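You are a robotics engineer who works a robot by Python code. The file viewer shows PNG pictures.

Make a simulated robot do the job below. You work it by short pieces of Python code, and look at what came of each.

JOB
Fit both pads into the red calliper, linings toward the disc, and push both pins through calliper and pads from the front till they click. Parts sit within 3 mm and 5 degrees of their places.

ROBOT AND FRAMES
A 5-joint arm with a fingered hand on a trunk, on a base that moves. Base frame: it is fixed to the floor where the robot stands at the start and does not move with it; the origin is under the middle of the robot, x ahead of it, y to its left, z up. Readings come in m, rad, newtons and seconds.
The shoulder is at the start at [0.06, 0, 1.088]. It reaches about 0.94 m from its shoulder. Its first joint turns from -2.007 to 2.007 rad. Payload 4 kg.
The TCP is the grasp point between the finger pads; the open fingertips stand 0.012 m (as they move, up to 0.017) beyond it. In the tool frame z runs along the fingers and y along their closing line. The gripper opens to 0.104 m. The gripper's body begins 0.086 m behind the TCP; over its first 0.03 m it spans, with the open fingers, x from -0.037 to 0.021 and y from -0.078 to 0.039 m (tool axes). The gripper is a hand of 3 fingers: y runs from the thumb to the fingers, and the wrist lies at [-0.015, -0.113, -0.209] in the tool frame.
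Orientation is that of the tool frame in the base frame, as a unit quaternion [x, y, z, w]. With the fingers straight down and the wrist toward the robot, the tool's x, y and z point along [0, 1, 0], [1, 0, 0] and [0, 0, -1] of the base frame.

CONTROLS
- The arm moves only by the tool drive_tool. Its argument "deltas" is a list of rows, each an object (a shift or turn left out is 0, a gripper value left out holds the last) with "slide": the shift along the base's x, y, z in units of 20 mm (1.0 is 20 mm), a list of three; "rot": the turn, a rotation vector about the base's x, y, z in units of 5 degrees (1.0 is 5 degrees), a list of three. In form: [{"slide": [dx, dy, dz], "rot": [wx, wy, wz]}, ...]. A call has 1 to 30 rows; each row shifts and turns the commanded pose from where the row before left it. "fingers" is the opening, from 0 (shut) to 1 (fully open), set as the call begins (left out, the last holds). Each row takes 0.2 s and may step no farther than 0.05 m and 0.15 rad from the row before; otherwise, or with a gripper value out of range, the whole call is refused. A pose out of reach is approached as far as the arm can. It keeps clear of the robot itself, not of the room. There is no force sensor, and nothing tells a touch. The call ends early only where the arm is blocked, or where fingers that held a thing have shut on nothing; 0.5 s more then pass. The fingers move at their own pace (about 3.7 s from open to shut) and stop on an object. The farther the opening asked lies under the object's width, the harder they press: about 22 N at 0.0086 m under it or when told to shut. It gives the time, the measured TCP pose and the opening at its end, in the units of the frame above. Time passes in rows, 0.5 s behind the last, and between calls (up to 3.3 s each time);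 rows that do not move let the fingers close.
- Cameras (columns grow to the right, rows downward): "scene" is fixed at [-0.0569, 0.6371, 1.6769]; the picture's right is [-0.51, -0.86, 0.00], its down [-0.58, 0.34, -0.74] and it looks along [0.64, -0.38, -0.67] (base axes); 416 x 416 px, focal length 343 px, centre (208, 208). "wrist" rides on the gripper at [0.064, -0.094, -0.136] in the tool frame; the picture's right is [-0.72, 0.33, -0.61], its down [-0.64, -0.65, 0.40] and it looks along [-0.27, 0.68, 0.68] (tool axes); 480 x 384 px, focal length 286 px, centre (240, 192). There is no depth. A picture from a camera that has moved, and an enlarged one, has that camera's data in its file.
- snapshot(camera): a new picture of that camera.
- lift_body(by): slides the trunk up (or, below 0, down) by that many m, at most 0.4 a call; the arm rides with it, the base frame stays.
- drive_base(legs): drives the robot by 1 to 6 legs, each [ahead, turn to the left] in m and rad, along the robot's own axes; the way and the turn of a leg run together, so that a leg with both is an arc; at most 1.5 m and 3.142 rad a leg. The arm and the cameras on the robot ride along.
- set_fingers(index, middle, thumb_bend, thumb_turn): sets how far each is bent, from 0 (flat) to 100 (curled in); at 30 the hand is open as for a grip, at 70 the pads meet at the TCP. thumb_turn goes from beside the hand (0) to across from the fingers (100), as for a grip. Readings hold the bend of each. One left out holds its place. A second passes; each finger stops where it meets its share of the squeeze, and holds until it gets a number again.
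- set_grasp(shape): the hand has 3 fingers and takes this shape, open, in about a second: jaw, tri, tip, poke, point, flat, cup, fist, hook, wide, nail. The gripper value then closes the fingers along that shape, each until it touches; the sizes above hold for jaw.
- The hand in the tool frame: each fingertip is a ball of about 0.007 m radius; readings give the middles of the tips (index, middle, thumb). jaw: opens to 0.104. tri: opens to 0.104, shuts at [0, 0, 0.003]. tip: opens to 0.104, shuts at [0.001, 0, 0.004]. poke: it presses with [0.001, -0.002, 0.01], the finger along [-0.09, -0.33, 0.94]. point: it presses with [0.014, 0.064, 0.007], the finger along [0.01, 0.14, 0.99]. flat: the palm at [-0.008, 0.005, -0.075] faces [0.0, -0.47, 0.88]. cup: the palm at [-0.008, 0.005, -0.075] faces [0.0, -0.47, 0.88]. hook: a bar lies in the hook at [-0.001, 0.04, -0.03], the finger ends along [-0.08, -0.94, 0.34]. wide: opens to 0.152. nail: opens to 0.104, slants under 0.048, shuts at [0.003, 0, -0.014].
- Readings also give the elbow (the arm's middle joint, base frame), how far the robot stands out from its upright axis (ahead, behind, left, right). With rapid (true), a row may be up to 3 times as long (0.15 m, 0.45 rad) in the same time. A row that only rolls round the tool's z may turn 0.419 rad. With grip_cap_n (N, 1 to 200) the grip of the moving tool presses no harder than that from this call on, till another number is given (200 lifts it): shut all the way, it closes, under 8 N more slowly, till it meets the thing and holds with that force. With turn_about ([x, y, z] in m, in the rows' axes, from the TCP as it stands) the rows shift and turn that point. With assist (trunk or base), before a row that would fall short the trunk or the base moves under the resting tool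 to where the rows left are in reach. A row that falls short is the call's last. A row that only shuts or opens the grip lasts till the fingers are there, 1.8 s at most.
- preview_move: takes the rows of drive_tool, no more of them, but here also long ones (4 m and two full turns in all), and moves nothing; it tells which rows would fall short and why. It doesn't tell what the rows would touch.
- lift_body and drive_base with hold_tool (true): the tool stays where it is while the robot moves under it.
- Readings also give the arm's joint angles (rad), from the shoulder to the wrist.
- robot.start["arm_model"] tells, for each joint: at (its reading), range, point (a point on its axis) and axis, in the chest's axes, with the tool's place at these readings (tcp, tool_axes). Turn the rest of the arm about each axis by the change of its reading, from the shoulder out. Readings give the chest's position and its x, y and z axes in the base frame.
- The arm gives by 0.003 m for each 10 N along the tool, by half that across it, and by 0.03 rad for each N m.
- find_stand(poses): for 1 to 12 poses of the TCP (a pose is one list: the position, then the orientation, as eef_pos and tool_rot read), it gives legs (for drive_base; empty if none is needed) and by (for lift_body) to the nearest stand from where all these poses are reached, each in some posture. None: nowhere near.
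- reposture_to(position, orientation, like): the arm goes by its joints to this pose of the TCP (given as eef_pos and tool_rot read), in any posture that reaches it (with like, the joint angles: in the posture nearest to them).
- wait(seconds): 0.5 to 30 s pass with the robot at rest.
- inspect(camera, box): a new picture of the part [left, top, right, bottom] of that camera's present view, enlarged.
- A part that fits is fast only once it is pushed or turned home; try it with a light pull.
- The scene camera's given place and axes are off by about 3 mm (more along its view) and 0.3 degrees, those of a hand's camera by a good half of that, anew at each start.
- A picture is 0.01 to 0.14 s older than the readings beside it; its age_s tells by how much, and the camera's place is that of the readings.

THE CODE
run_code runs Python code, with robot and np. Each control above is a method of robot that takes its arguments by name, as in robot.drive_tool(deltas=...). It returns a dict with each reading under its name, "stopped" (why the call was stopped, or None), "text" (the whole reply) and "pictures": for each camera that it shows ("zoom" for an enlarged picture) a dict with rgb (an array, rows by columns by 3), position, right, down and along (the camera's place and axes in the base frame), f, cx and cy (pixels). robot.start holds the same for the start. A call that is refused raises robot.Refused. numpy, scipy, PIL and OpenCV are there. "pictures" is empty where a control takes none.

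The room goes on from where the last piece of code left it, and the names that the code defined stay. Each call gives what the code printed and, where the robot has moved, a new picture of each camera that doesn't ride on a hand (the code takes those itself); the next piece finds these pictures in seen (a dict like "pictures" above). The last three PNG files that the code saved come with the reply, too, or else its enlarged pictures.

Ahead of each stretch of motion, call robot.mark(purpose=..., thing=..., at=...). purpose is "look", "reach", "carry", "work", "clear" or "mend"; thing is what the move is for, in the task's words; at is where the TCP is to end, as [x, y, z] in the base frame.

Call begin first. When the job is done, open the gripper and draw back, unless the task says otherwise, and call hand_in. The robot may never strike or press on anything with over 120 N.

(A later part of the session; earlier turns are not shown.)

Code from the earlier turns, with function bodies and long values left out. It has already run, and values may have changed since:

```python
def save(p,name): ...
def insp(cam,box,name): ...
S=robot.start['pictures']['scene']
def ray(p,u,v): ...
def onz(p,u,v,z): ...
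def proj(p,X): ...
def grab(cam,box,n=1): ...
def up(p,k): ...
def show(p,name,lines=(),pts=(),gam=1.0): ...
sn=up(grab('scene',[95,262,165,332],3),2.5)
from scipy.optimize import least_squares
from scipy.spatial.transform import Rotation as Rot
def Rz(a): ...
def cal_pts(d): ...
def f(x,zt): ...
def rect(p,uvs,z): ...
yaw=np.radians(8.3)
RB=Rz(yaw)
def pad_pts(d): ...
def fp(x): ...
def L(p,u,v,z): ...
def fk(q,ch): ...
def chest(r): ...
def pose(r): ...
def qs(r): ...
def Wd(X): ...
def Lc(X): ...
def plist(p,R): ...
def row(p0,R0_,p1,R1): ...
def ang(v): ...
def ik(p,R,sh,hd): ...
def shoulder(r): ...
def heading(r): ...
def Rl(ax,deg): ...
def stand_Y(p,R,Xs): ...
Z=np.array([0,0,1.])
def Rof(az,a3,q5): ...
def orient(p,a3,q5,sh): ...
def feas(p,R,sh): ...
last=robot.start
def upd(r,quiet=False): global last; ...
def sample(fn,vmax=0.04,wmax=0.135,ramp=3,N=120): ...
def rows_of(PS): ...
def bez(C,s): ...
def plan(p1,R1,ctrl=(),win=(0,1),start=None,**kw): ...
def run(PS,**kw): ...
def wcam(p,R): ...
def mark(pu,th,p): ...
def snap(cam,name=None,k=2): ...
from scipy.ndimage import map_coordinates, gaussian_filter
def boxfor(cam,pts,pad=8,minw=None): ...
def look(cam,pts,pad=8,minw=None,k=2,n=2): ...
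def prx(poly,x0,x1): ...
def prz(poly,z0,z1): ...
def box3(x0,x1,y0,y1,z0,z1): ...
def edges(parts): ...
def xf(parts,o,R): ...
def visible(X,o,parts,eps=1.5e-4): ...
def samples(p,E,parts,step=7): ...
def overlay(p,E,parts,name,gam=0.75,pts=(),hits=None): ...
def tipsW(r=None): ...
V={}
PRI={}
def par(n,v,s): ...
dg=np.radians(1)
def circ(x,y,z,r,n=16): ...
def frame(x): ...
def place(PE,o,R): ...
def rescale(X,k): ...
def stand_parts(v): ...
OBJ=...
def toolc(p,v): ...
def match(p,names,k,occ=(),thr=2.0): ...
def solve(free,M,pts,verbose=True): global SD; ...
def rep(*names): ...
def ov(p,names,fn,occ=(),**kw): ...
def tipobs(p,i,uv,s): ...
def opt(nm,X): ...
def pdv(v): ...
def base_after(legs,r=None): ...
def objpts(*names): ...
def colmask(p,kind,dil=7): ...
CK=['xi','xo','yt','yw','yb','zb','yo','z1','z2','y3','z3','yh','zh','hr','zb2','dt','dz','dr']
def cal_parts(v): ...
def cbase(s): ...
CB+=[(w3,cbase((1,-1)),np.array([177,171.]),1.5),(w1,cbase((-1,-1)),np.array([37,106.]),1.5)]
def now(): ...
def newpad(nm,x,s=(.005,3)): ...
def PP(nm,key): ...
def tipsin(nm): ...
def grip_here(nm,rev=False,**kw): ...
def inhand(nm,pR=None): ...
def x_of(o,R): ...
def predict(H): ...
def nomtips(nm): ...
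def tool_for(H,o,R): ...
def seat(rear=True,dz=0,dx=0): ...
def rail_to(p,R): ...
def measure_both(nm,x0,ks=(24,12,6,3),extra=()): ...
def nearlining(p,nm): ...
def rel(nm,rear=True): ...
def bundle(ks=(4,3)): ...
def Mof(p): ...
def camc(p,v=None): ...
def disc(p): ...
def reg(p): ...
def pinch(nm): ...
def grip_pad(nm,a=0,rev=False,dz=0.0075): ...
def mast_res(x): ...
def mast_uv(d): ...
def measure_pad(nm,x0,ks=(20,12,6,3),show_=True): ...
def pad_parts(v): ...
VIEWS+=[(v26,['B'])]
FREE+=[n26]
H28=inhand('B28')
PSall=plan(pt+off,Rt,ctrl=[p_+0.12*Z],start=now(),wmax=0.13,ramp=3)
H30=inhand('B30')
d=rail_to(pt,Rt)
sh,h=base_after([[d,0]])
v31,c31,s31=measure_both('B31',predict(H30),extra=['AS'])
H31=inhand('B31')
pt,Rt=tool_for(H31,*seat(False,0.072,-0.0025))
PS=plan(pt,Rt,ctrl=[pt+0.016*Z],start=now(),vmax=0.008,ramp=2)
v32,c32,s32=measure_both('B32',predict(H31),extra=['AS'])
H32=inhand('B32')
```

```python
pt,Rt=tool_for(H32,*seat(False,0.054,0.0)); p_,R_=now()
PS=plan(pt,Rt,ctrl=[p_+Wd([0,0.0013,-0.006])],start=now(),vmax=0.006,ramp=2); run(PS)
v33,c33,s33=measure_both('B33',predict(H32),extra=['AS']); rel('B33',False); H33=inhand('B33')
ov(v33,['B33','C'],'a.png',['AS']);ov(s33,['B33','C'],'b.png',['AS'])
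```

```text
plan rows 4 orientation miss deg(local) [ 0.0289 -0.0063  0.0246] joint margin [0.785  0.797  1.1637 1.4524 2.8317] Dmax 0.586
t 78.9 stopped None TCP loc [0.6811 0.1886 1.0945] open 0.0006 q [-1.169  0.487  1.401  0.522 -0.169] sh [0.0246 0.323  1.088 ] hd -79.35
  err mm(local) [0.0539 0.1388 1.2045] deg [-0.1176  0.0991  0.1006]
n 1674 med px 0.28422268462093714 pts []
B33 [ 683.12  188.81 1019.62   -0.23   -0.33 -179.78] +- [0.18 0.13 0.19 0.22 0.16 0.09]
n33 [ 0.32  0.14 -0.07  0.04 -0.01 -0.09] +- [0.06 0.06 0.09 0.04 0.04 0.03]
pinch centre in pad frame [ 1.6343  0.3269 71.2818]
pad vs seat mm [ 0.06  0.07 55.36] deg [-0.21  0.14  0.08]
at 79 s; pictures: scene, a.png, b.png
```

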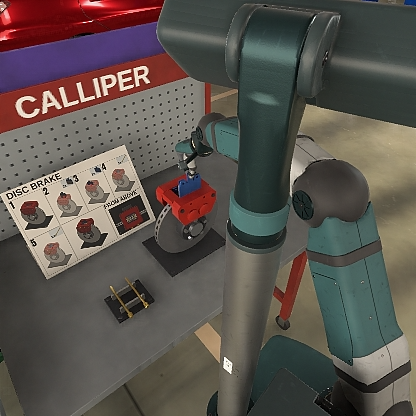

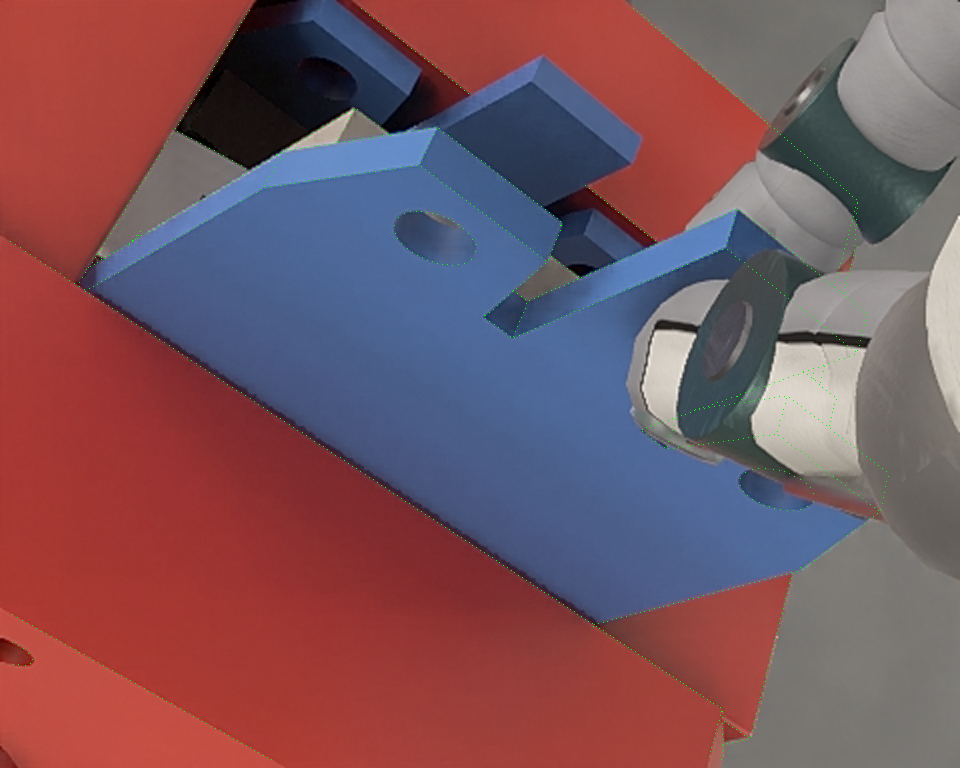

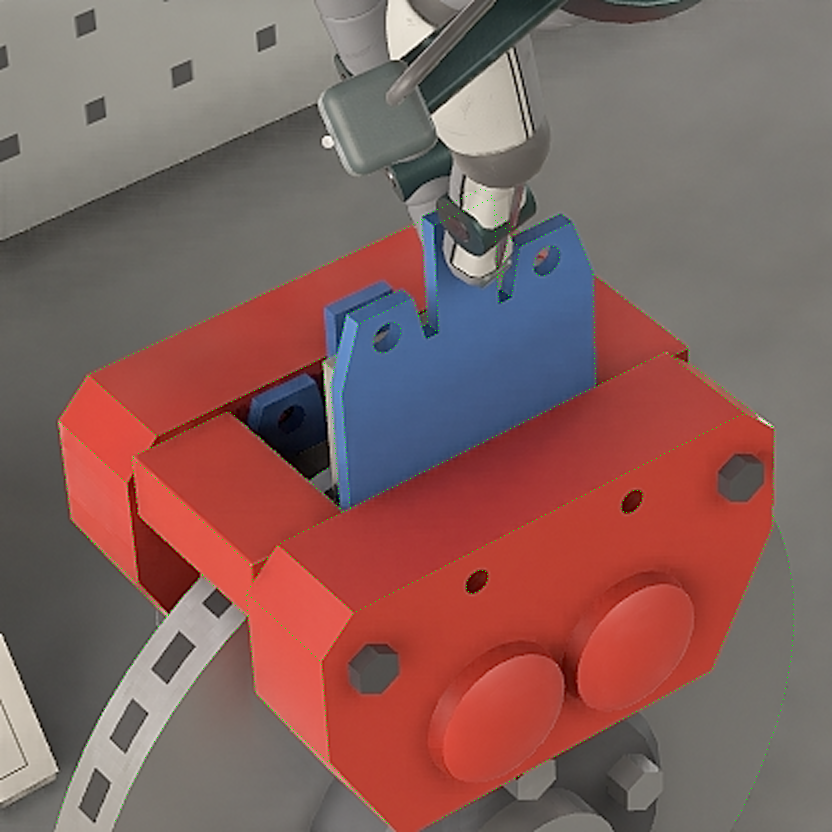

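```python
p_,R_=now()
PS=plan(p_+Wd([-0.0003,0.0001,-0.016]),R_,start=now(),vmax=0.006,ramp=2); run(PS)
v34,c34,s34=measure_both('B34',predict(H33),extra=['AS']); rel('B34',False)
if abs(pinch('B34')[2]-71.4)<0.7:
    H34=inhand('B34'); o=frame(V['B34'])[0]; p_,R_=now()
    PS=plan(p_+seat(False,0.002)[0]-o,R_,start=now(),vmax=0.008,ramp=2); run(PS)
    v35,c35,s35=measure_both('B35',predict(H34),extra=['AS']); rel('B35',False)
    ov(v35,['B35','C'],'a.png');ov(s35,['B35','C'],'b.png')
else: ov(v34,['B34','C'],'a.png');ov(s34,['B34','C'],'b.png')
```

```text
plan rows 4 orientation miss deg(local) [ 0.063  -0.0138  0.0537] joint margin [0.7851 0.8045 1.1387 1.4825 2.8351] Dmax 0.58
t 80.1 stopped None TCP loc [0.6817 0.1888 1.0781] open 0.0006 q [-1.169  0.501  1.428  0.483 -0.169] sh [0.0245 0.323  1.088 ] hd -79.35
  err mm(local) [ 0.6018  0.0129 -0.326 ] deg [-0.0994  0.0321  0.0329]
n 1610 med px 0.26987094910533316 pts []
B34 [ 683.69  189.38 1002.72   -0.35   -0.63 -179.84] +- [0.2  0.16 0.19 0.24 0.18 0.1 ]
n34 [ 0.27  0.76 -0.54  0.04  0.   -0.05] +- [0.05 0.05 0.09 0.04 0.04 0.03]
pinch centre in pad frame [ 1.6296  0.3152 71.3064]
pad vs seat mm [ 0.64  0.64 38.47] deg [-0.41  0.22  0.02]
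plan rows 6 orientation miss deg(local) [ 0.055  -0.012   0.0468] joint margin [0.7837 0.8187 1.085  1.5229 2.8349] Dmax 0.574
t 82.0 stopped None TCP loc [0.6796 0.1877 1.0418] open 0.0006 q [-1.168  0.529  1.489  0.393 -0.171] sh [0.0246 0.323  1.088 ] hd -79.35
  err mm(local) [-1.8184 -1.1824  0.7114] deg [-0.2472  0.0251 -0.1621]
n 1064 med px 0.28354756212915433 pts []
B35 [ 682.28  188.37  967.13    0.04   -0.2  -179.7 ] +- [0.33 0.4  0.4  0.31 0.42 0.23]
n35 [0.68 0.5  0.1  0.12 0.01 0.01] +- [0.06 0.03 0.11 0.04 0.04 0.03]
pinch centre in pad frame [ 1.6151  0.3878 71.25  ]
pad vs seat mm [-0.78 -0.37  2.88] deg [-0.13 -0.03  0.16]
at 82 s; pictures: scene, a.png, b.png
```

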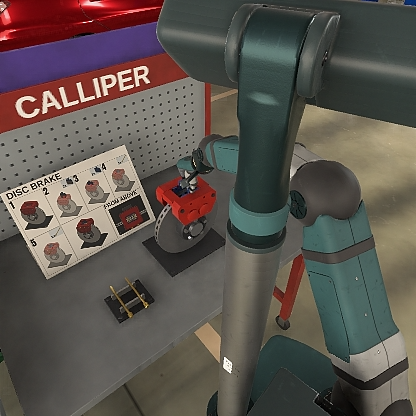

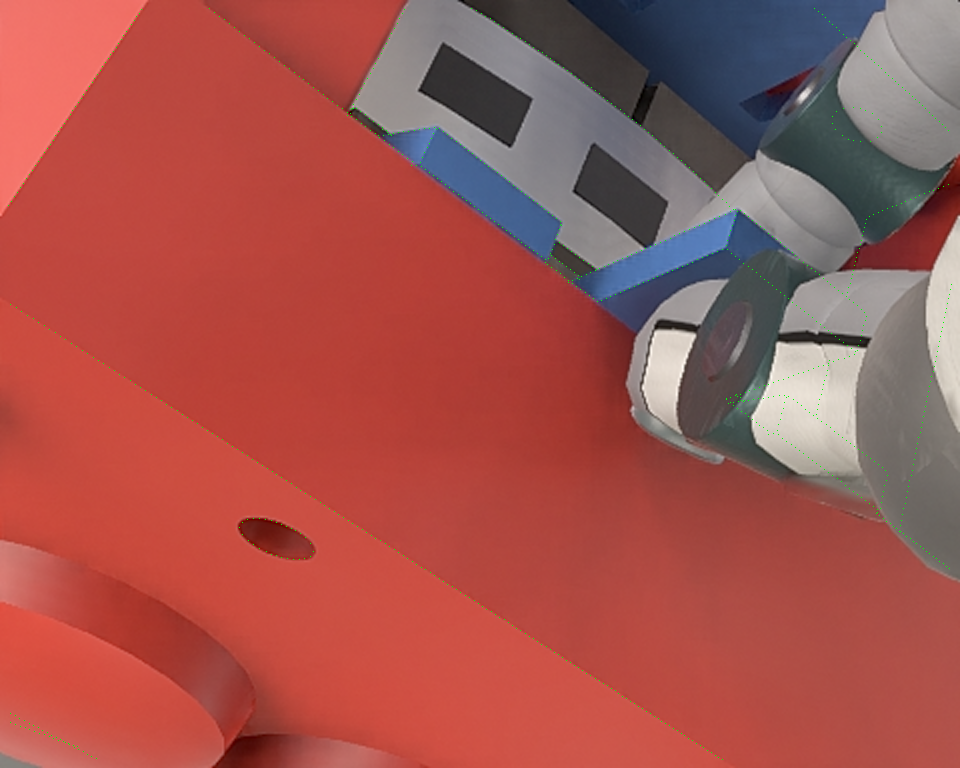

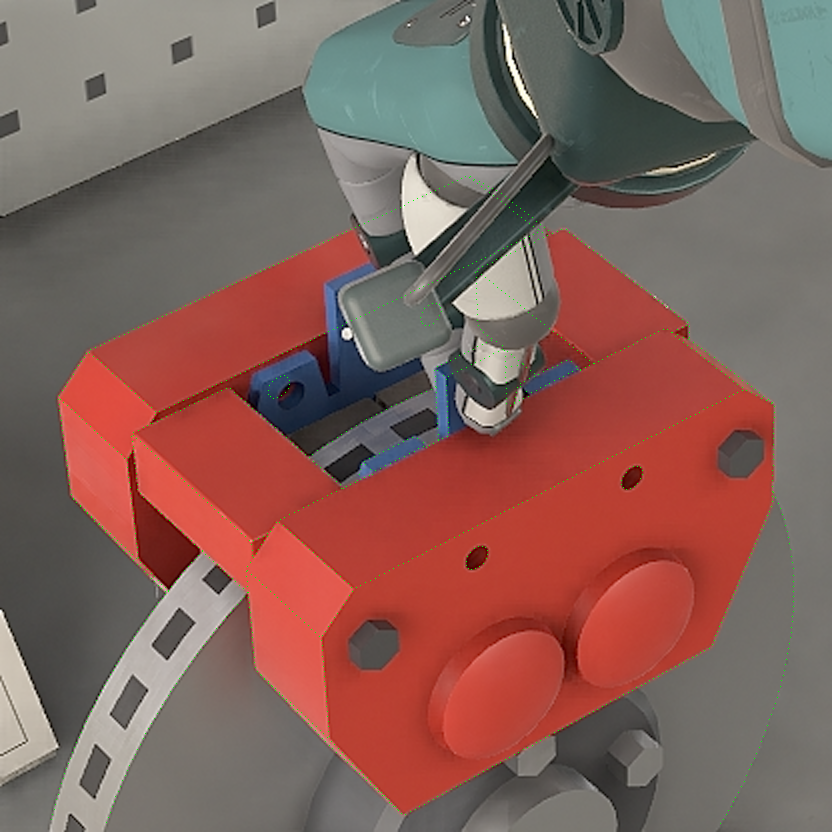

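```python
p_,R_=now(); PS=plan(p_+Wd([0.0006,0.0003,-0.0022]),R_,start=now(),vmax=0.002,ramp=1); run(PS)
p_,R_=now(); tgt=p_+Wd([-0.01,0.012,0.05]); mark('clear','front pad',tgt)
PS=plan(tgt,R_,ctrl=[p_+0.04*Z],start=now(),vmax=0.014,ramp=2); run([PS[0]]*4+PS,fingers=0.2)
v37,c37,s37=measure_both('BS',x_of(*seat(False)),extra=['AS']); rel('BS',False)
ov(v37,['BS','AS','C'],'a.png');ov(s37,['BS','AS','C'],'b.png')
```

```text
plan rows 2 orientation miss deg(local) [ 0.1211 -0.0265  0.1031] joint margin [0.7857 0.8465 1.0809 1.6112 2.8344] Dmax 0.562
t 82.8 stopped None TCP loc [0.6802 0.1886 1.0401] open 0.0006 q [-1.168  0.532  1.489  0.391 -0.169] sh [0.0243 0.323  1.088 ] hd -79.35
  err mm(local) [-0.7091  0.2198  0.398 ] deg [-0.0819  0.0205 -0.0285]
plan rows 5 orientation miss deg(local) [ 0.4683 -0.0957  0.3968] joint margin [0.7716 0.7681 1.0795 1.5145 2.8344] Dmax 0.569
t 86.1 stopped None TCP loc [0.6681 0.2003 1.0903] open 0.0211 q [-1.183  0.45   1.47   0.497 -0.157] sh [0.0242 0.3231 1.088 ] hd -79.35
  err mm(local) [-2.1418 -0.325   0.2   ] deg [ 0.1106  0.2914 -0.0633]
n 1262 med px 0.2704142259906275 pts []
BS [ 682.29  188.7   964.29   -0.15    0.09 -179.85] +- [0.3  0.41 0.41 0.27 0.44 0.22]
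n37 [ 1.    1.25  0.72  0.03 -0.05 -0.11] +- [0.06 0.06 0.12 0.04 0.04 0.03]
pinch centre in pad frame [ 12.9115 -12.9162 123.1717]
pad vs seat mm [-0.76 -0.04  0.04] deg [0.05 0.09 0.01]
at 86 s; pictures: scene, a.png, b.png
```

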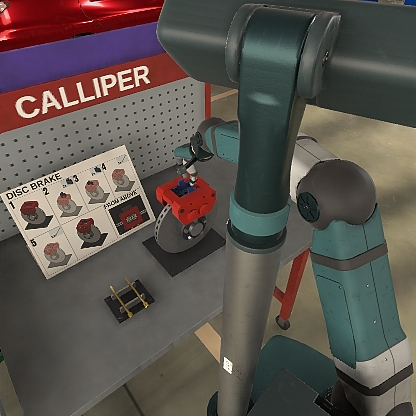

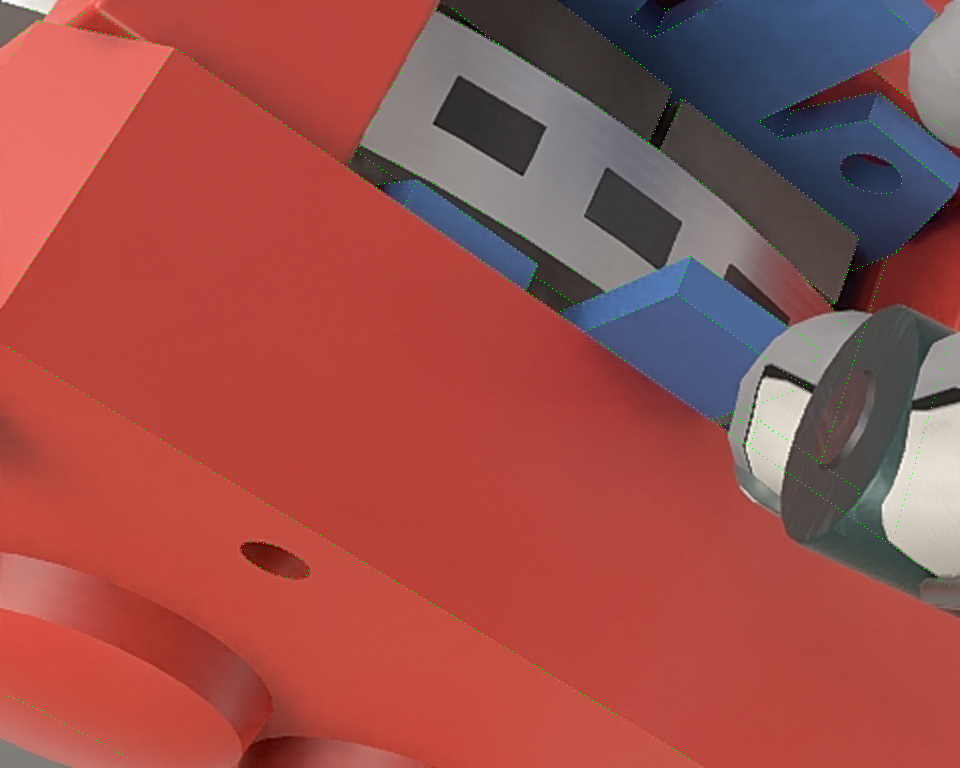

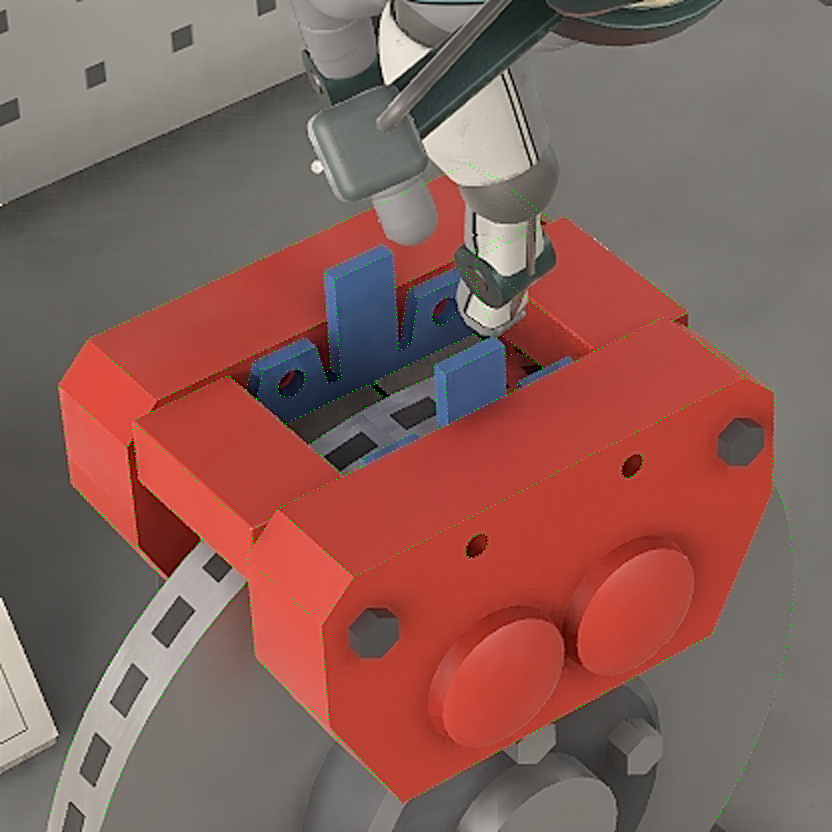

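```python
NK=['L','Lt','r','rt','R','hl','ch']
par('nd',[.118,.112,.003,.001,.007,.015,.0008],[.004,.004,.001,.001,.002,.003,.0005])
def pin_edges(v,nm,cam):
    L_,Lt,r_,rt,Rh,hl,ch=v['nd']; o,R=frame(v[nm]); c=R.T@(cam-o); rho=np.hypot(c[1],c[2]); ph=np.arctan2(c[2],c[1]); E=[]
    for x0,r0,x1,r1 in ((0,r_,Lt,r_),(Lt,r_,L_,rt),(-hl+ch,Rh,0,Rh)):
        k=(r1-r0)/(x1-x0); da=np.arccos(np.clip((r0+k*(c[0]-x0))/rho,-1,1))
        for s in (1,-1):
            u=np.array([np.cos(ph+s*da),np.sin(ph+s*da)]); E.append([[x0,*(r0*u)],[x1,*(r1*u)]])
    E=np.concatenate([E,circ(L_,0,0,rt,8),circ(0,0,0,Rh/1.008,24),circ(-hl+ch,0,0,Rh/1.008,24)])
    a=np.linspace(0,2*np.pi,24,endpoint=False); ring=lambda x,q:np.stack([x+0*a,q*np.cos(a),q*np.sin(a)],1)
    P=[np.array([ring(x0,r0*.99),ring(x1,r1*.99)]) for x0,r0,x1,r1 in ((0,r_,Lt,r_),(Lt,r_,L_,rt),(-hl,Rh*.98,0,Rh))]
    return place((P,E),o,R)
def newpin(nm,x,s=(.006,4)):
    par(nm,x,[s[0]]*3+[1e-4,s[1]*dg,s[1]*dg]); OBJ[nm]=lambda v,nm=nm:pin_edges(v,nm,S['position'])
def pv_(nm,p):
    key=nm+'@%d'%id(p); cam=camc(p)['position']; OBJ[key]=lambda v:pin_edges(v,nm,cam); return key
zST=V['ST'][2]; csn=camc(sn); print(zST)
print('rack',L(csn,400,763,zST),L(csn,748,544,zST),L(csn,270,575,zST),[L(csn,u,v,zST) for u,v in [(133,555),(364,900),(886,564),(641,254)]])
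for dz in (.02,.022,.024): print(dz,L(csn,378,700,zST+dz))
newpin('PL',[.59,.483,zST+.022,0,0,.14*dg],(.01,1)); newpin('PR',[.59,.430,zST+.022,0,0,.14*dg],(.01,1))
for n in ('PL','PR'): PRI[n][1][2]=.002; PRI[n][1][4]=.1*dg
tipP=lambda nm:opt(nm,lambda v:[v['nd'][0],0,0]); endP=lambda nm:opt(nm,lambda v:[-v['nd'][5],0,0])
solve(['PL','PR','nd'],[],[(sn,tipP('PL'),np.array([232,361]),2),(sn,tipP('PR'),np.array([456,233]),2),(sn,endP('PL'),np.array([547,815]),2),(sn,endP('PR'),np.array([782,665]),2)])
sn['mask']=colmask(sn,'g',8)
for k in (10,6,3): solve(['PL','PR','nd'],match(sn,[pv_('PL',sn),pv_('PR',sn)],k),[],k==3)
rep('PL','PR','nd'); ov(sn,[pv_('PL',sn),pv_('PR',sn)],'a.png')
```

```text
0.7678296387599302
rack [0.6161 0.498  0.7678] [0.6164 0.4183 0.7678] [0.6709 0.4983 0.7678] [array([0.6927, 0.518 , 0.7678]), array([0.594 , 0.5176, 0.7678]), array([0.5947, 0.3988, 0.7678]), array([0.6932, 0.3989, 0.7678])]
0.02 [0.6182 0.4979 0.7878]
0.022 [0.6169 0.4982 0.7898]
0.024 [0.6156 0.4986 0.7918]
n 0 med px 0 pts [-0.   0.1 -0.1 -0.   0.  -0.1  0.1  0. ]
n 328 med px 0.2637881327945305 pts []
PL [587.93 484.69 789.8    0.    -0.     0.09] +- [1.2  0.34 1.87 0.01 0.1  0.08]
PR [588.03 432.73 789.76  -0.     0.     0.13] +- [1.2  0.44 1.87 0.01 0.1  0.08]
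nd [118.29 113.35   2.98   1.22   6.04  13.84   0.83] +- [0.69 1.26 0.04 0.48 0.09 0.55 0.49]
at 86 s; pictures: a.png
```

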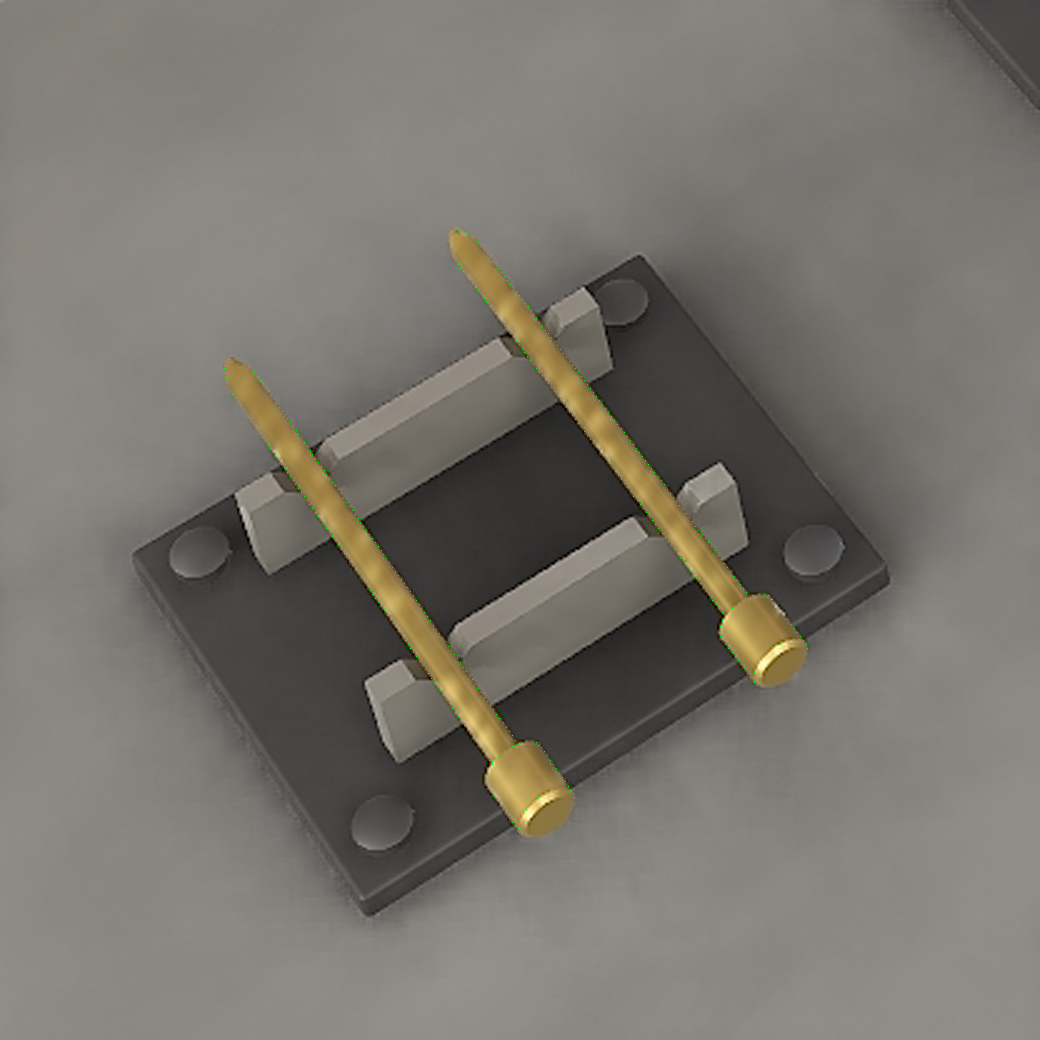

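```python
PC=np.array([0.0005,-0.0008,0.003])
def pin_tool(c,ax,cT,aT,Rguess):
    """tool pose that puts in-hand point cT at c and in-hand axis aT along ax; the turn about the pin is left to the arm"""
    R0_=Rot.align_vectors([ax],[Rguess@aT])[0].as_matrix()@Rguess
    def T(a): R=Rot.from_rotvec(ax*a).as_matrix()@R0_; return c-R@cT,R
    a=least_squares(lambda x:[ik(*T(x[0]),shoulder(last),0)[1]],[0.]).x[0]; return T(a)
beta=32*dg; nq=np.array([0.06,0.996,0.06]); aT0=np.array([np.cos(beta),0,np.sin(beta)]); aT0-=nq*(aT0@nq); aT0/=np.linalg.norm(aT0)
Rg0=Rof(yaw,np.pi,np.pi/2); print(Lc(Rg0[:,0]))
def grip_pin(nm,back=0.008):
    o,R=frame(V[nm]); return pin_tool(o-back*R[:,0],R[:,0],PC,aT0,Rg0)
def hole(side): o,R=frame(V['C']); c=dict(zip(CK,V['cd'])); return o+R@[-c['xo'],side*c['yh'],c['zh']],R[:,0]
gP,RP=grip_pin('PR'); print(Lc(gP),RB.T@RP,ik(gP,RP,shoulder(last),heading(last)))
for side in (1,-1):
    h_,ax=hole(side)
    for b in (0.14,0.008):
        t_=pin_tool(h_-b*ax,ax,PC,aT0,RP); print(side,b,ik(*t_,shoulder(last),heading(last))[::2],proj(wcam(*t_),h_),Lc(wcam(*t_)['position']-h_))
z0=np.cross(frame(V['PR'])[1][:,0],RP[:,1]); z0/=np.linalg.norm(z0); print(Lc(z0))
pre=gP-0.028*z0+0.004*Z
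PS=plan(pre,RP,ctrl=[Wd([0.57,0.34,1.09])],start=now(),vmax=0.035,ramp=3); print(robot.preview_move(deltas=rows_of(PS))['text'])
```

```text
[1. 0. 0.]
[0.578  0.4306 0.7909] [[ 0.847  -0.0811  0.5254]
 [-0.4304 -0.6847  0.5882]
 [ 0.312  -0.7243 -0.6148]] (array([-1.5394,  0.7759,  1.9379,  0.0432,  2.16  ]), np.float64(7.64914040957396e-16), np.float64(0.45474463810121774))
1 0.14 (array([-1.0859,  0.1309,  2.1064,  0.5055,  1.6706]), np.float64(0.4086119918636552)) [ 18.9709 187.4191] [-0.1515 -0.0123  0.178 ]
1 0.008 (array([-1.1513,  0.4671,  1.6263,  0.6568,  1.7415]), np.float64(0.5313759745721679)) [213.0595 246.4409] [-0.0194 -0.0171  0.1775]
-1 0.14 (array([-0.992 ,  0.1657,  2.062 ,  0.5004,  1.5684]), np.float64(0.4210692365614766)) [ 18.9709 187.4191] [-0.1515 -0.0047  0.1783]
-1 0.008 (array([-1.0751,  0.4973,  1.5781,  0.6659,  1.6588]), np.float64(0.5421234902021981)) [213.0595 246.4409] [-0.0195 -0.0112  0.178 ]
[-0.0017  0.7268 -0.6868]
plan rows 18 orientation miss deg(local) [-0.7427 -0.087  -0.322 ] joint margin [0.4532 0.627  0.564  1.5026 0.8768] Dmax 0.566
every row is in reach
fingertips at the last pose, as now bent (base frame): [[0.516, 0.48, 0.798], [0.485, 0.464, 0.842], [0.515, 0.505, 0.824]]
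at 86 s; pictures: scene
```

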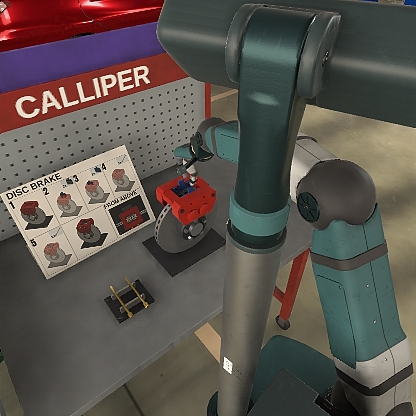

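```python
beta=36*dg; aT0=np.array([np.cos(beta),0,np.sin(beta)]); aT0-=nq*(aT0@nq); aT0/=np.linalg.norm(aT0)
gP,RP=grip_pin('PR'); z0=np.cross(frame(V['PR'])[1][:,0],RP[:,1]); z0/=np.linalg.norm(z0); pre=gP-0.028*z0+0.004*Z
mark('reach','first pin',gP)
PS=plan(pre,RP,ctrl=[Wd([0.57,0.34,1.09])],start=now(),vmax=0.035,ramp=3); run(PS,fingers=0.245); print(last['fingertips'])
v38=look('wrist',objpts('PR'),8); v38b=look('wrist',objpts('PL'),8); reg(v38); s38=look('scene',np.r_[objpts('PR'),tipsW()],8)
for p,fn in ((v38,'a.png'),(v38b,'b.png'),(s38,'c.png')): ov(p,[pv_('PL',p),pv_('PR',p)],fn)
```

```text
plan rows 18 orientation miss deg(local) [-0.8427 -0.1008 -0.4216] joint margin [0.4508 0.6176 0.5262 1.5065 0.8157] Dmax 0.566
t 90.2 stopped None TCP loc [0.5788 0.4083 0.8116] open 0.0258 q [-1.501  0.719  2.    -0.012  2.178] sh [0.0244 0.3231 1.088 ] hd -79.35
  err mm(local) [ 0.9527 -1.3111 -1.5504] deg [-0.2903  0.1028  0.0701]
[[0.0004, 0.0204, 0.0039], [-0.0087, -0.004, -0.0468], [-0.0008, -0.0214, 0.0034]]
at 90 s; pictures: scene, a.png, b.png, c.png
```

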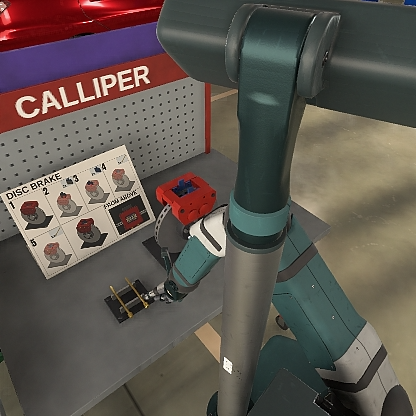

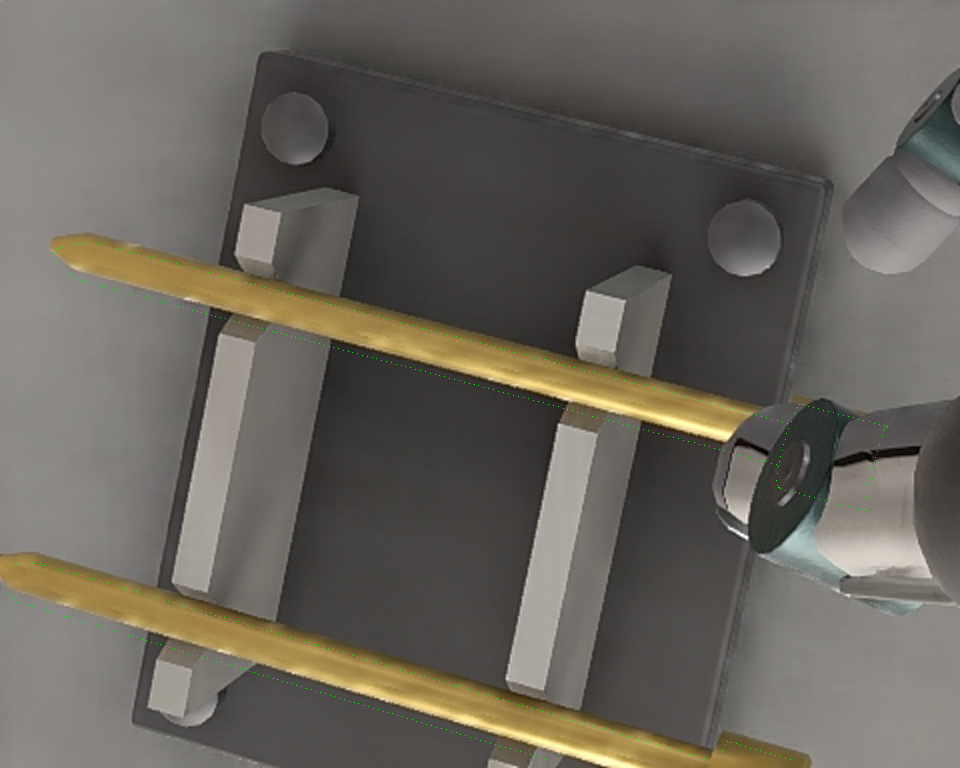

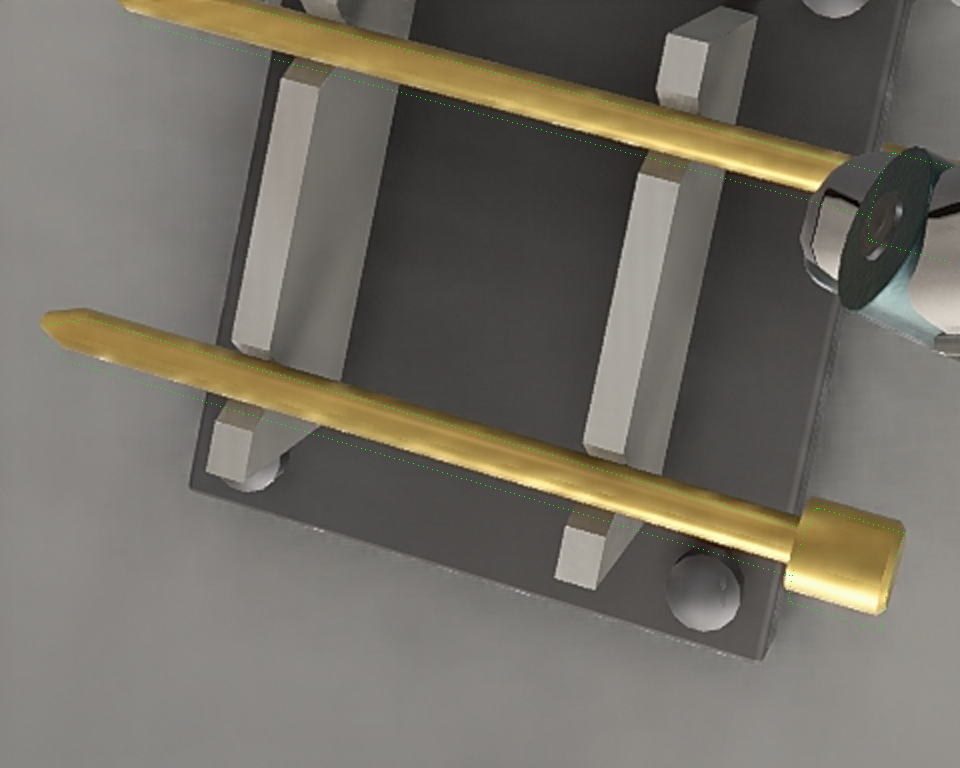

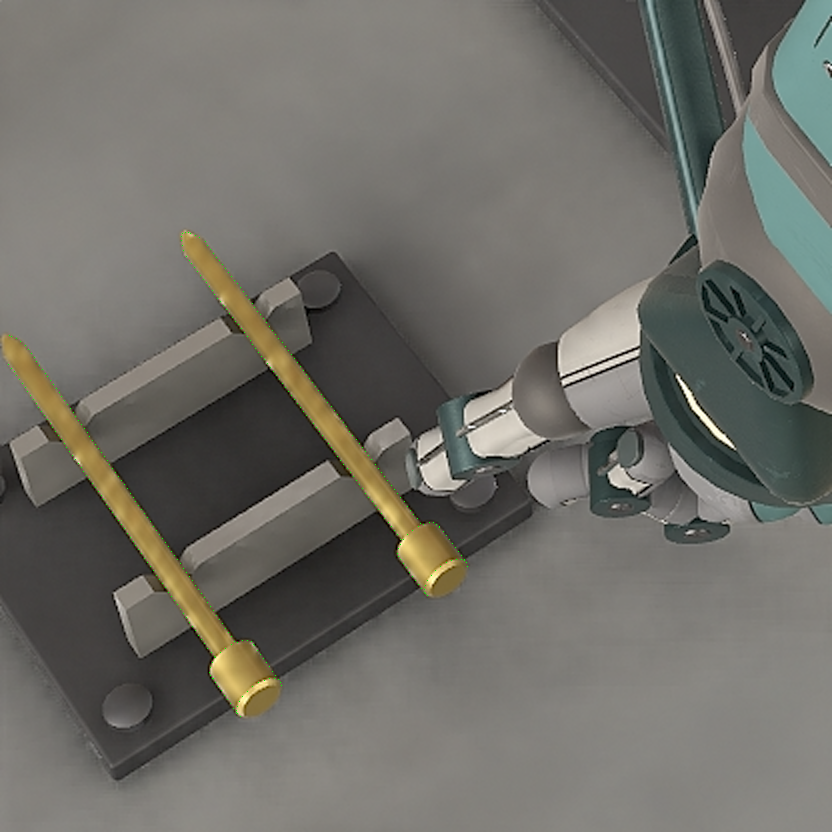

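```python
def gold(p):
    q={k:v for k,v in p.items() if k not in('sm','mask')}; a=np.clip(p['rgb'],0,255); g=np.clip(a[...,1]-a[...,2],0,90)
    q['sm']=np.repeat(gaussian_filter(g,1.2)[...,None],3,2); q['mask']=colmask(p,'g',14); return q
g38,g38b,gsn,gs38=map(gold,(v38,v38b,sn,s38)); n38='n%d'%v38['id']
PV=[(p,[pv_('PL',p),pv_('PR',p)]) for p in (g38,g38b,gsn,gs38)]
for k in (20,10,5,3): solve(['PL','PR','nd',n38],sum([match(p,n,k) for p,n in PV],[]),[],k==3)
rep('PL','PR','nd',n38)
par('RK',[.6435,.4583,zST,0,0,.14*dg],[.01,.01,.01,1e-4,1e-4,.01]); par('rd',[.0495,.0595],.003)
def rk(s):
    def fn(v): o,R=frame(v['RK']); X=o+R@[*(v['rd']*s),0]; X[2]=v['ST'][2]; return X
    return fn
CB+=[(sn,rk(s),np.array(uv),2) for s,uv in (((1,1),(133,555)),((-1,1),(364,900)),((-1,-1),(886,564)),((1,-1),(641,254)))]+[(v38,rk((1,-1)),np.array([259,52]),3),(v38,rk((-1,-1)),np.array([826,182]),4),(v38b,rk((1,1)),np.array([189,486]),3)]
VIEWS+=PV+[(c37,['BS','AS','C']),(v37,['BS','AS','C']),(s37,['BS','AS','C'])]; FREE+=['PL','PR','nd',n38,'RK','rd','BS','n37']; PRI['n37'][1][:3]=.0006
bundle(); rep('dS','dW','PL','PR','nd',n38,'C','ST','rd'); rel('AS'); rel('BS',False)
def pin_in_hand(nm,pr=True):
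    o,R=frame(V[nm]); tp,tR=now(); c=tR.T@(o-0.008*R[:,0]-tp); a=tR.T@R[:,0]
    if pr: print('head point in tool mm',np.round(c*1000,2),'axis',a,'pinch behind shoulder mm',round(-(tp+tR@PC-o)@R[:,0]*1000,2))
    return c,a
pin_in_hand('PR')
for p,fn in ((v38,'a.png'),(v38b,'b.png'),(s38,'c.png')): ov(p,[pv_('PL',p),pv_('PR',p)],fn,pts=tipsin('PR'))
```

```text
n 1360 med px 0.25670914663097577 pts []
PL [588.76 484.46 788.48  -0.     0.01   0.11] +- [0.38 0.11 0.59 0.01 0.07 0.05]
PR [588.84 432.46 788.46   0.    -0.01   0.13] +- [0.42 0.16 0.68 0.01 0.08 0.05]
nd [118.72 113.86   2.87   1.18   5.87  15.51   0.79] +- [0.39 0.59 0.02 0.21 0.05 0.53 0.49]
n38 [-0.05  0.52 -1.09  0.03  0.    0.01] +- [0.37 0.32 0.48 0.06 0.06 0.05]
dS [ 0.96  0.06 -3.97 -0.05 -0.02  0.05] +- [0.83 0.77 0.74 0.02 0.03 0.05]
dW [-0.52 -1.45 -1.65 -0.13 -0.1   0.24] +- [0.24 0.24 0.34 0.03 0.03 0.05]
PL [588.74 483.95 789.03  -0.     0.01   0.1 ] +- [0.49 0.41 0.57 0.01 0.07 0.07]
PR [588.76 432.04 789.14   0.    -0.01   0.12] +- [0.5  0.37 0.63 0.01 0.08 0.06]
nd [118.42 113.57   2.86   1.19   5.85  15.58   0.78] +- [0.39 0.6  0.02 0.2  0.05 0.53 0.49]
n38 [ 0.15  0.31 -0.95  0.03 -0.    0.01] +- [0.47 0.41 0.47 0.06 0.06 0.05]
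C [ 704.03  188.58 1028.76    0.     -0.      0.12] +- [0.31 0.26 0.42 0.01 0.01 0.05]
ST [ 654.72 -101.24  768.      0.      0.      0.15] +- [0.35 0.34 0.54 0.01 0.01 0.14]
rd [49.36 59.39] +- [0.21 0.18]
pad vs seat mm [ 0.05 -0.58  0.08] deg [-0.01  0.09 -0.63]
pad vs seat mm [-0.79  0.08  0.03] deg [0.13 0.12 0.06]
head point in tool mm [-17.3   -0.01  26.74] axis [ 0.8041 -0.0877  0.588 ] pinch behind shoulder mm 7.57
tips in pad frame [[ -8.9828 -35.0925   4.3477]
 [-43.9707 -42.8355  48.671 ]
 [ -6.5747  -6.7726  35.0253]]
tips in pad frame [[ -8.9828 -35.0925   4.3477]
 [-43.9707 -42.8355  48.671 ]
 [ -6.5747  -6.7726  35.0253]]
tips in pad frame [[ -8.9828 -35.0925   4.3477]
 [-43.9707 -42.8355  48.671 ]
 [ -6.5747  -6.7726  35.0253]]
at 90 s; pictures: a.png, b.png, c.png
```

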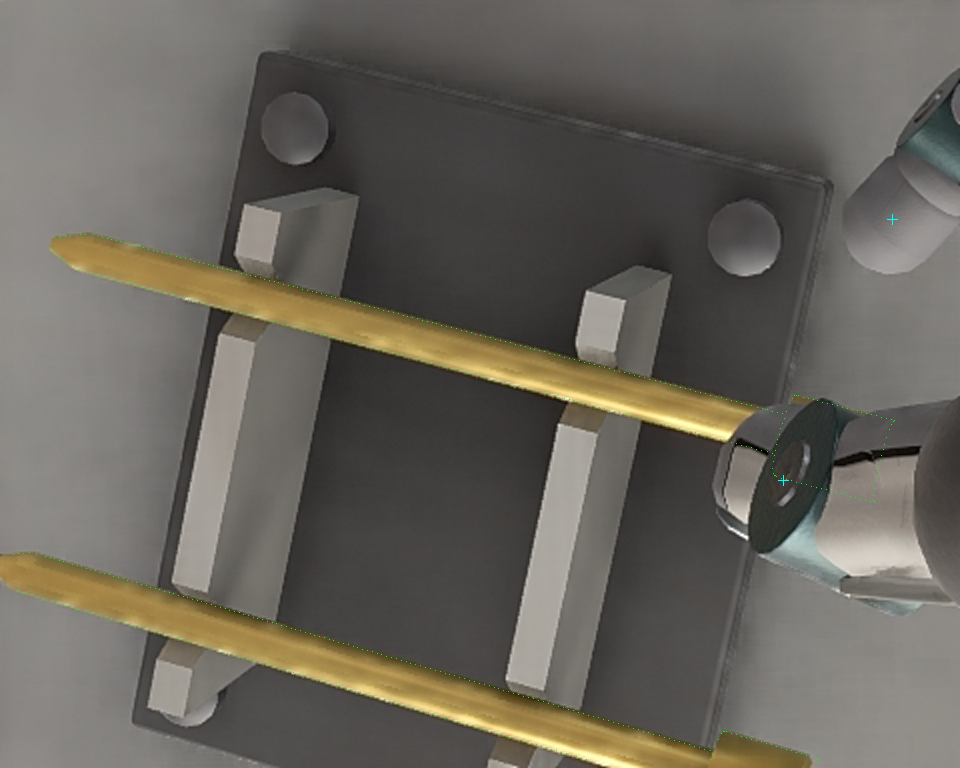

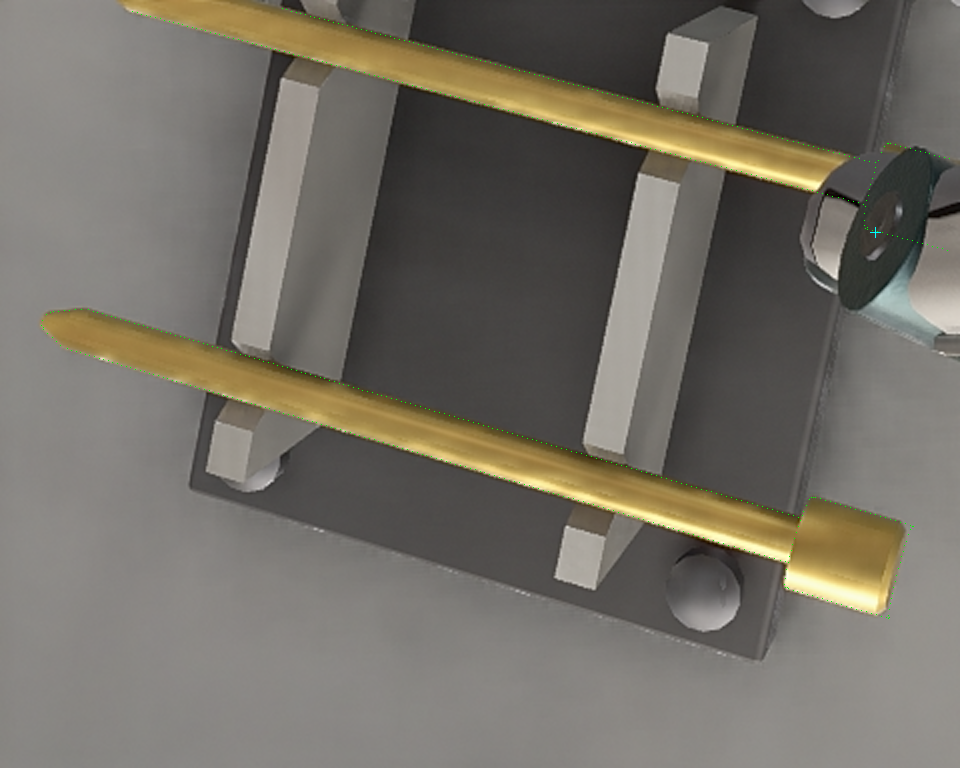

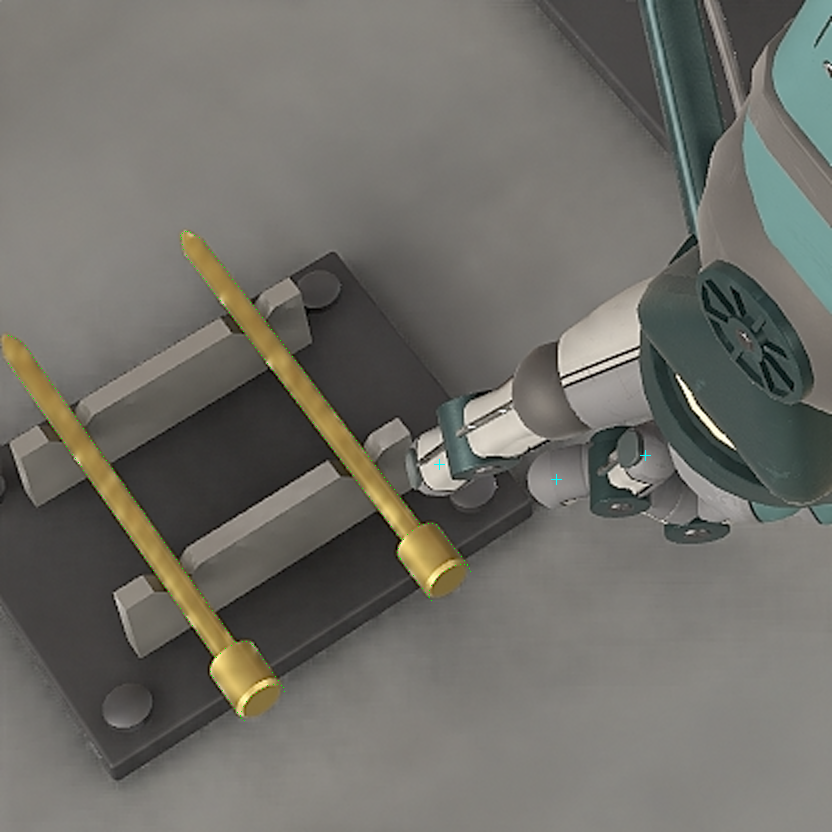

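```python
gP,RP=grip_pin('PR',0.0085)
PS=plan(gP,RP,ctrl=[gP-0.012*z0],start=now(),vmax=0.009,ramp=2); run(PS)
def measure_pin(nm,x0,ks=(20,10,5,3),fixed=False):
    if not fixed: newpin(nm,x0)
    a=look('wrist',objpts(nm),8); b=look('scene',objpts(nm),8); reg(a); n='n%d'%a['id']; ga,gb=gold(a),gold(b)
    for k in ks:
        if fixed: solve([n],match(ga,[pv_(q,ga) for q in fixed],k),[],k==3)
        else: solve([nm,n],match(ga,[pv_(nm,ga)],k)+match(gb,[pv_(nm,gb)],max(3,k*.7)),[],k==3)
    rep(nm,n); pin_in_hand(nm); ov(a,[pv_(nm,a)],'a.png'); ov(b,[pv_(nm,b)],'b.png'); return a,b
v39,s39=measure_pin('PR',None,fixed=['PR','PL']); tipsin('PR');
```

```text
plan rows 5 orientation miss deg(local) [-0. -0. -0.] joint margin [0.4128 1.0351 0.57   1.9604 0.7817] Dmax 0.445
t 91.7 stopped None TCP loc [0.5778 0.4315 0.7921] open 0.0258 q [-1.543  0.773  1.977 -0.042  2.222] sh [0.0243 0.3231 1.088 ] hd -79.35
  err mm(local) [-0.197   1.4956  2.0179] deg [-0.0367  0.2408 -0.0279]
n 393 med px 0.25263953798840355 pts []
PR [588.76 432.04 789.14   0.    -0.01   0.12] +- 
n39 [ 0.67 -0.65 -0.3   0.03 -0.06 -0.11] +- [0.13 0.08 0.19 0.06 0.05 0.04]
head point in tool mm [0.39 0.96 3.61] axis [ 0.8067 -0.0877  0.5845] pinch behind shoulder mm 8.12
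tips in pad frame [[ -9.5325 -12.605  -14.7195]
 [-44.3657 -21.2859  29.5518]
 [ -7.1262  15.1472  16.4727]]
at 92 s; pictures: scene, a.png, b.png
```

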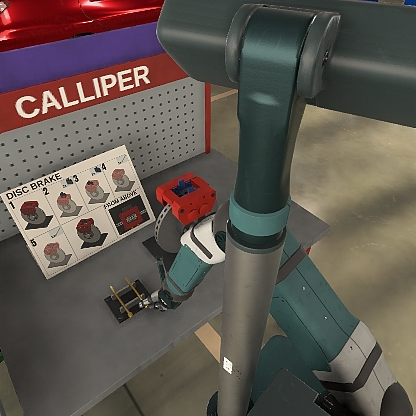

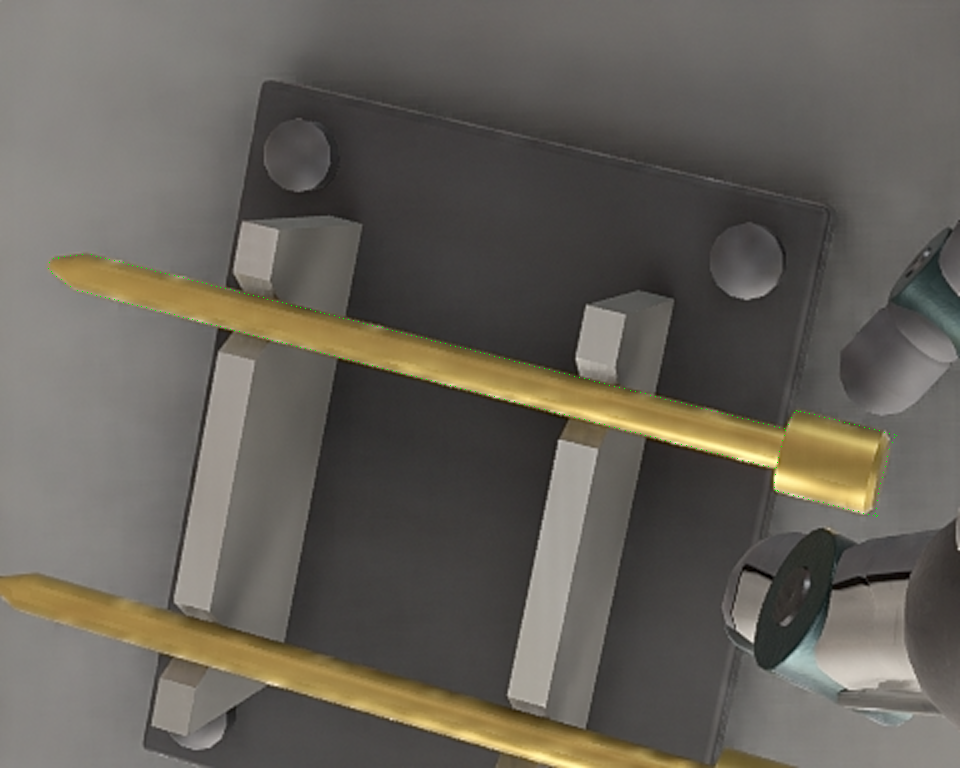

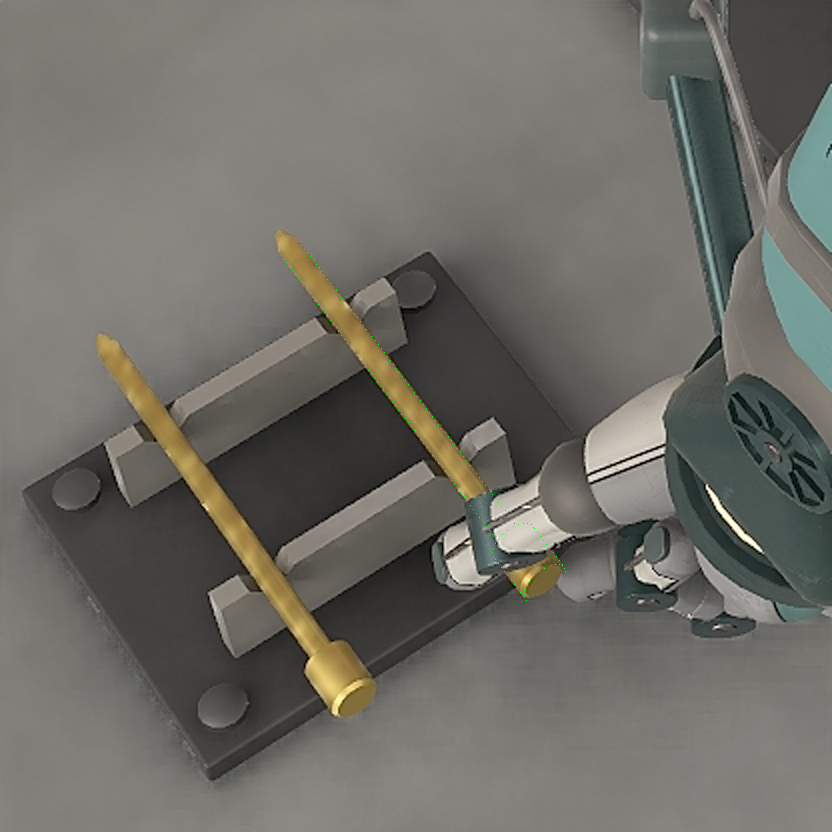

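```python
p_,R_=now(); PS=plan(p_+0.0007*z0+0.0007*R_[:,1],R_,start=now(),ramp=1)
run(PS+[PS[-1]]*8,fingers=0); print(last['fingertips'],last['bend'])
v40,s40=measure_pin('P40',V['PR'])
```

```text
plan rows 1 orientation miss deg(local) [0.0721 0.0115 0.0361] joint margin [0.4113 1.0889 0.5938 1.9679 0.778 ] Dmax 0.446
t 93.8 stopped None TCP loc [0.5775 0.431  0.7897] open 0.0053 q [-1.541  0.778  1.976 -0.045  2.22 ] sh [0.0243 0.3231 1.088 ] hd -79.35
  err mm(local) [-0.8966  0.1191 -1.1109] deg [-0.09   -0.0049 -0.0683]
[[0.0003, 0.0081, 0.0043], [-0.0088, -0.0026, -0.0563], [-0.0001, -0.0114, 0.002]] [68.0, 99.0, 66.0, 100.0]
n 315 med px 0.25752214065624746 pts []
P40 [587.61 432.35 789.78   0.     0.3    0.24] +- [0.54 0.18 0.84 0.01 0.29 0.09]
n40 [-0.24 -0.91 -0.17  0.04  0.01  0.04] +- [0.48 0.3  0.55 0.06 0.06 0.06]
head point in tool mm [ 1.05 -1.89  2.59] axis [ 0.804  -0.0851  0.5886] pinch behind shoulder mm 8.3
at 94 s; pictures: scene, a.png, b.png
```

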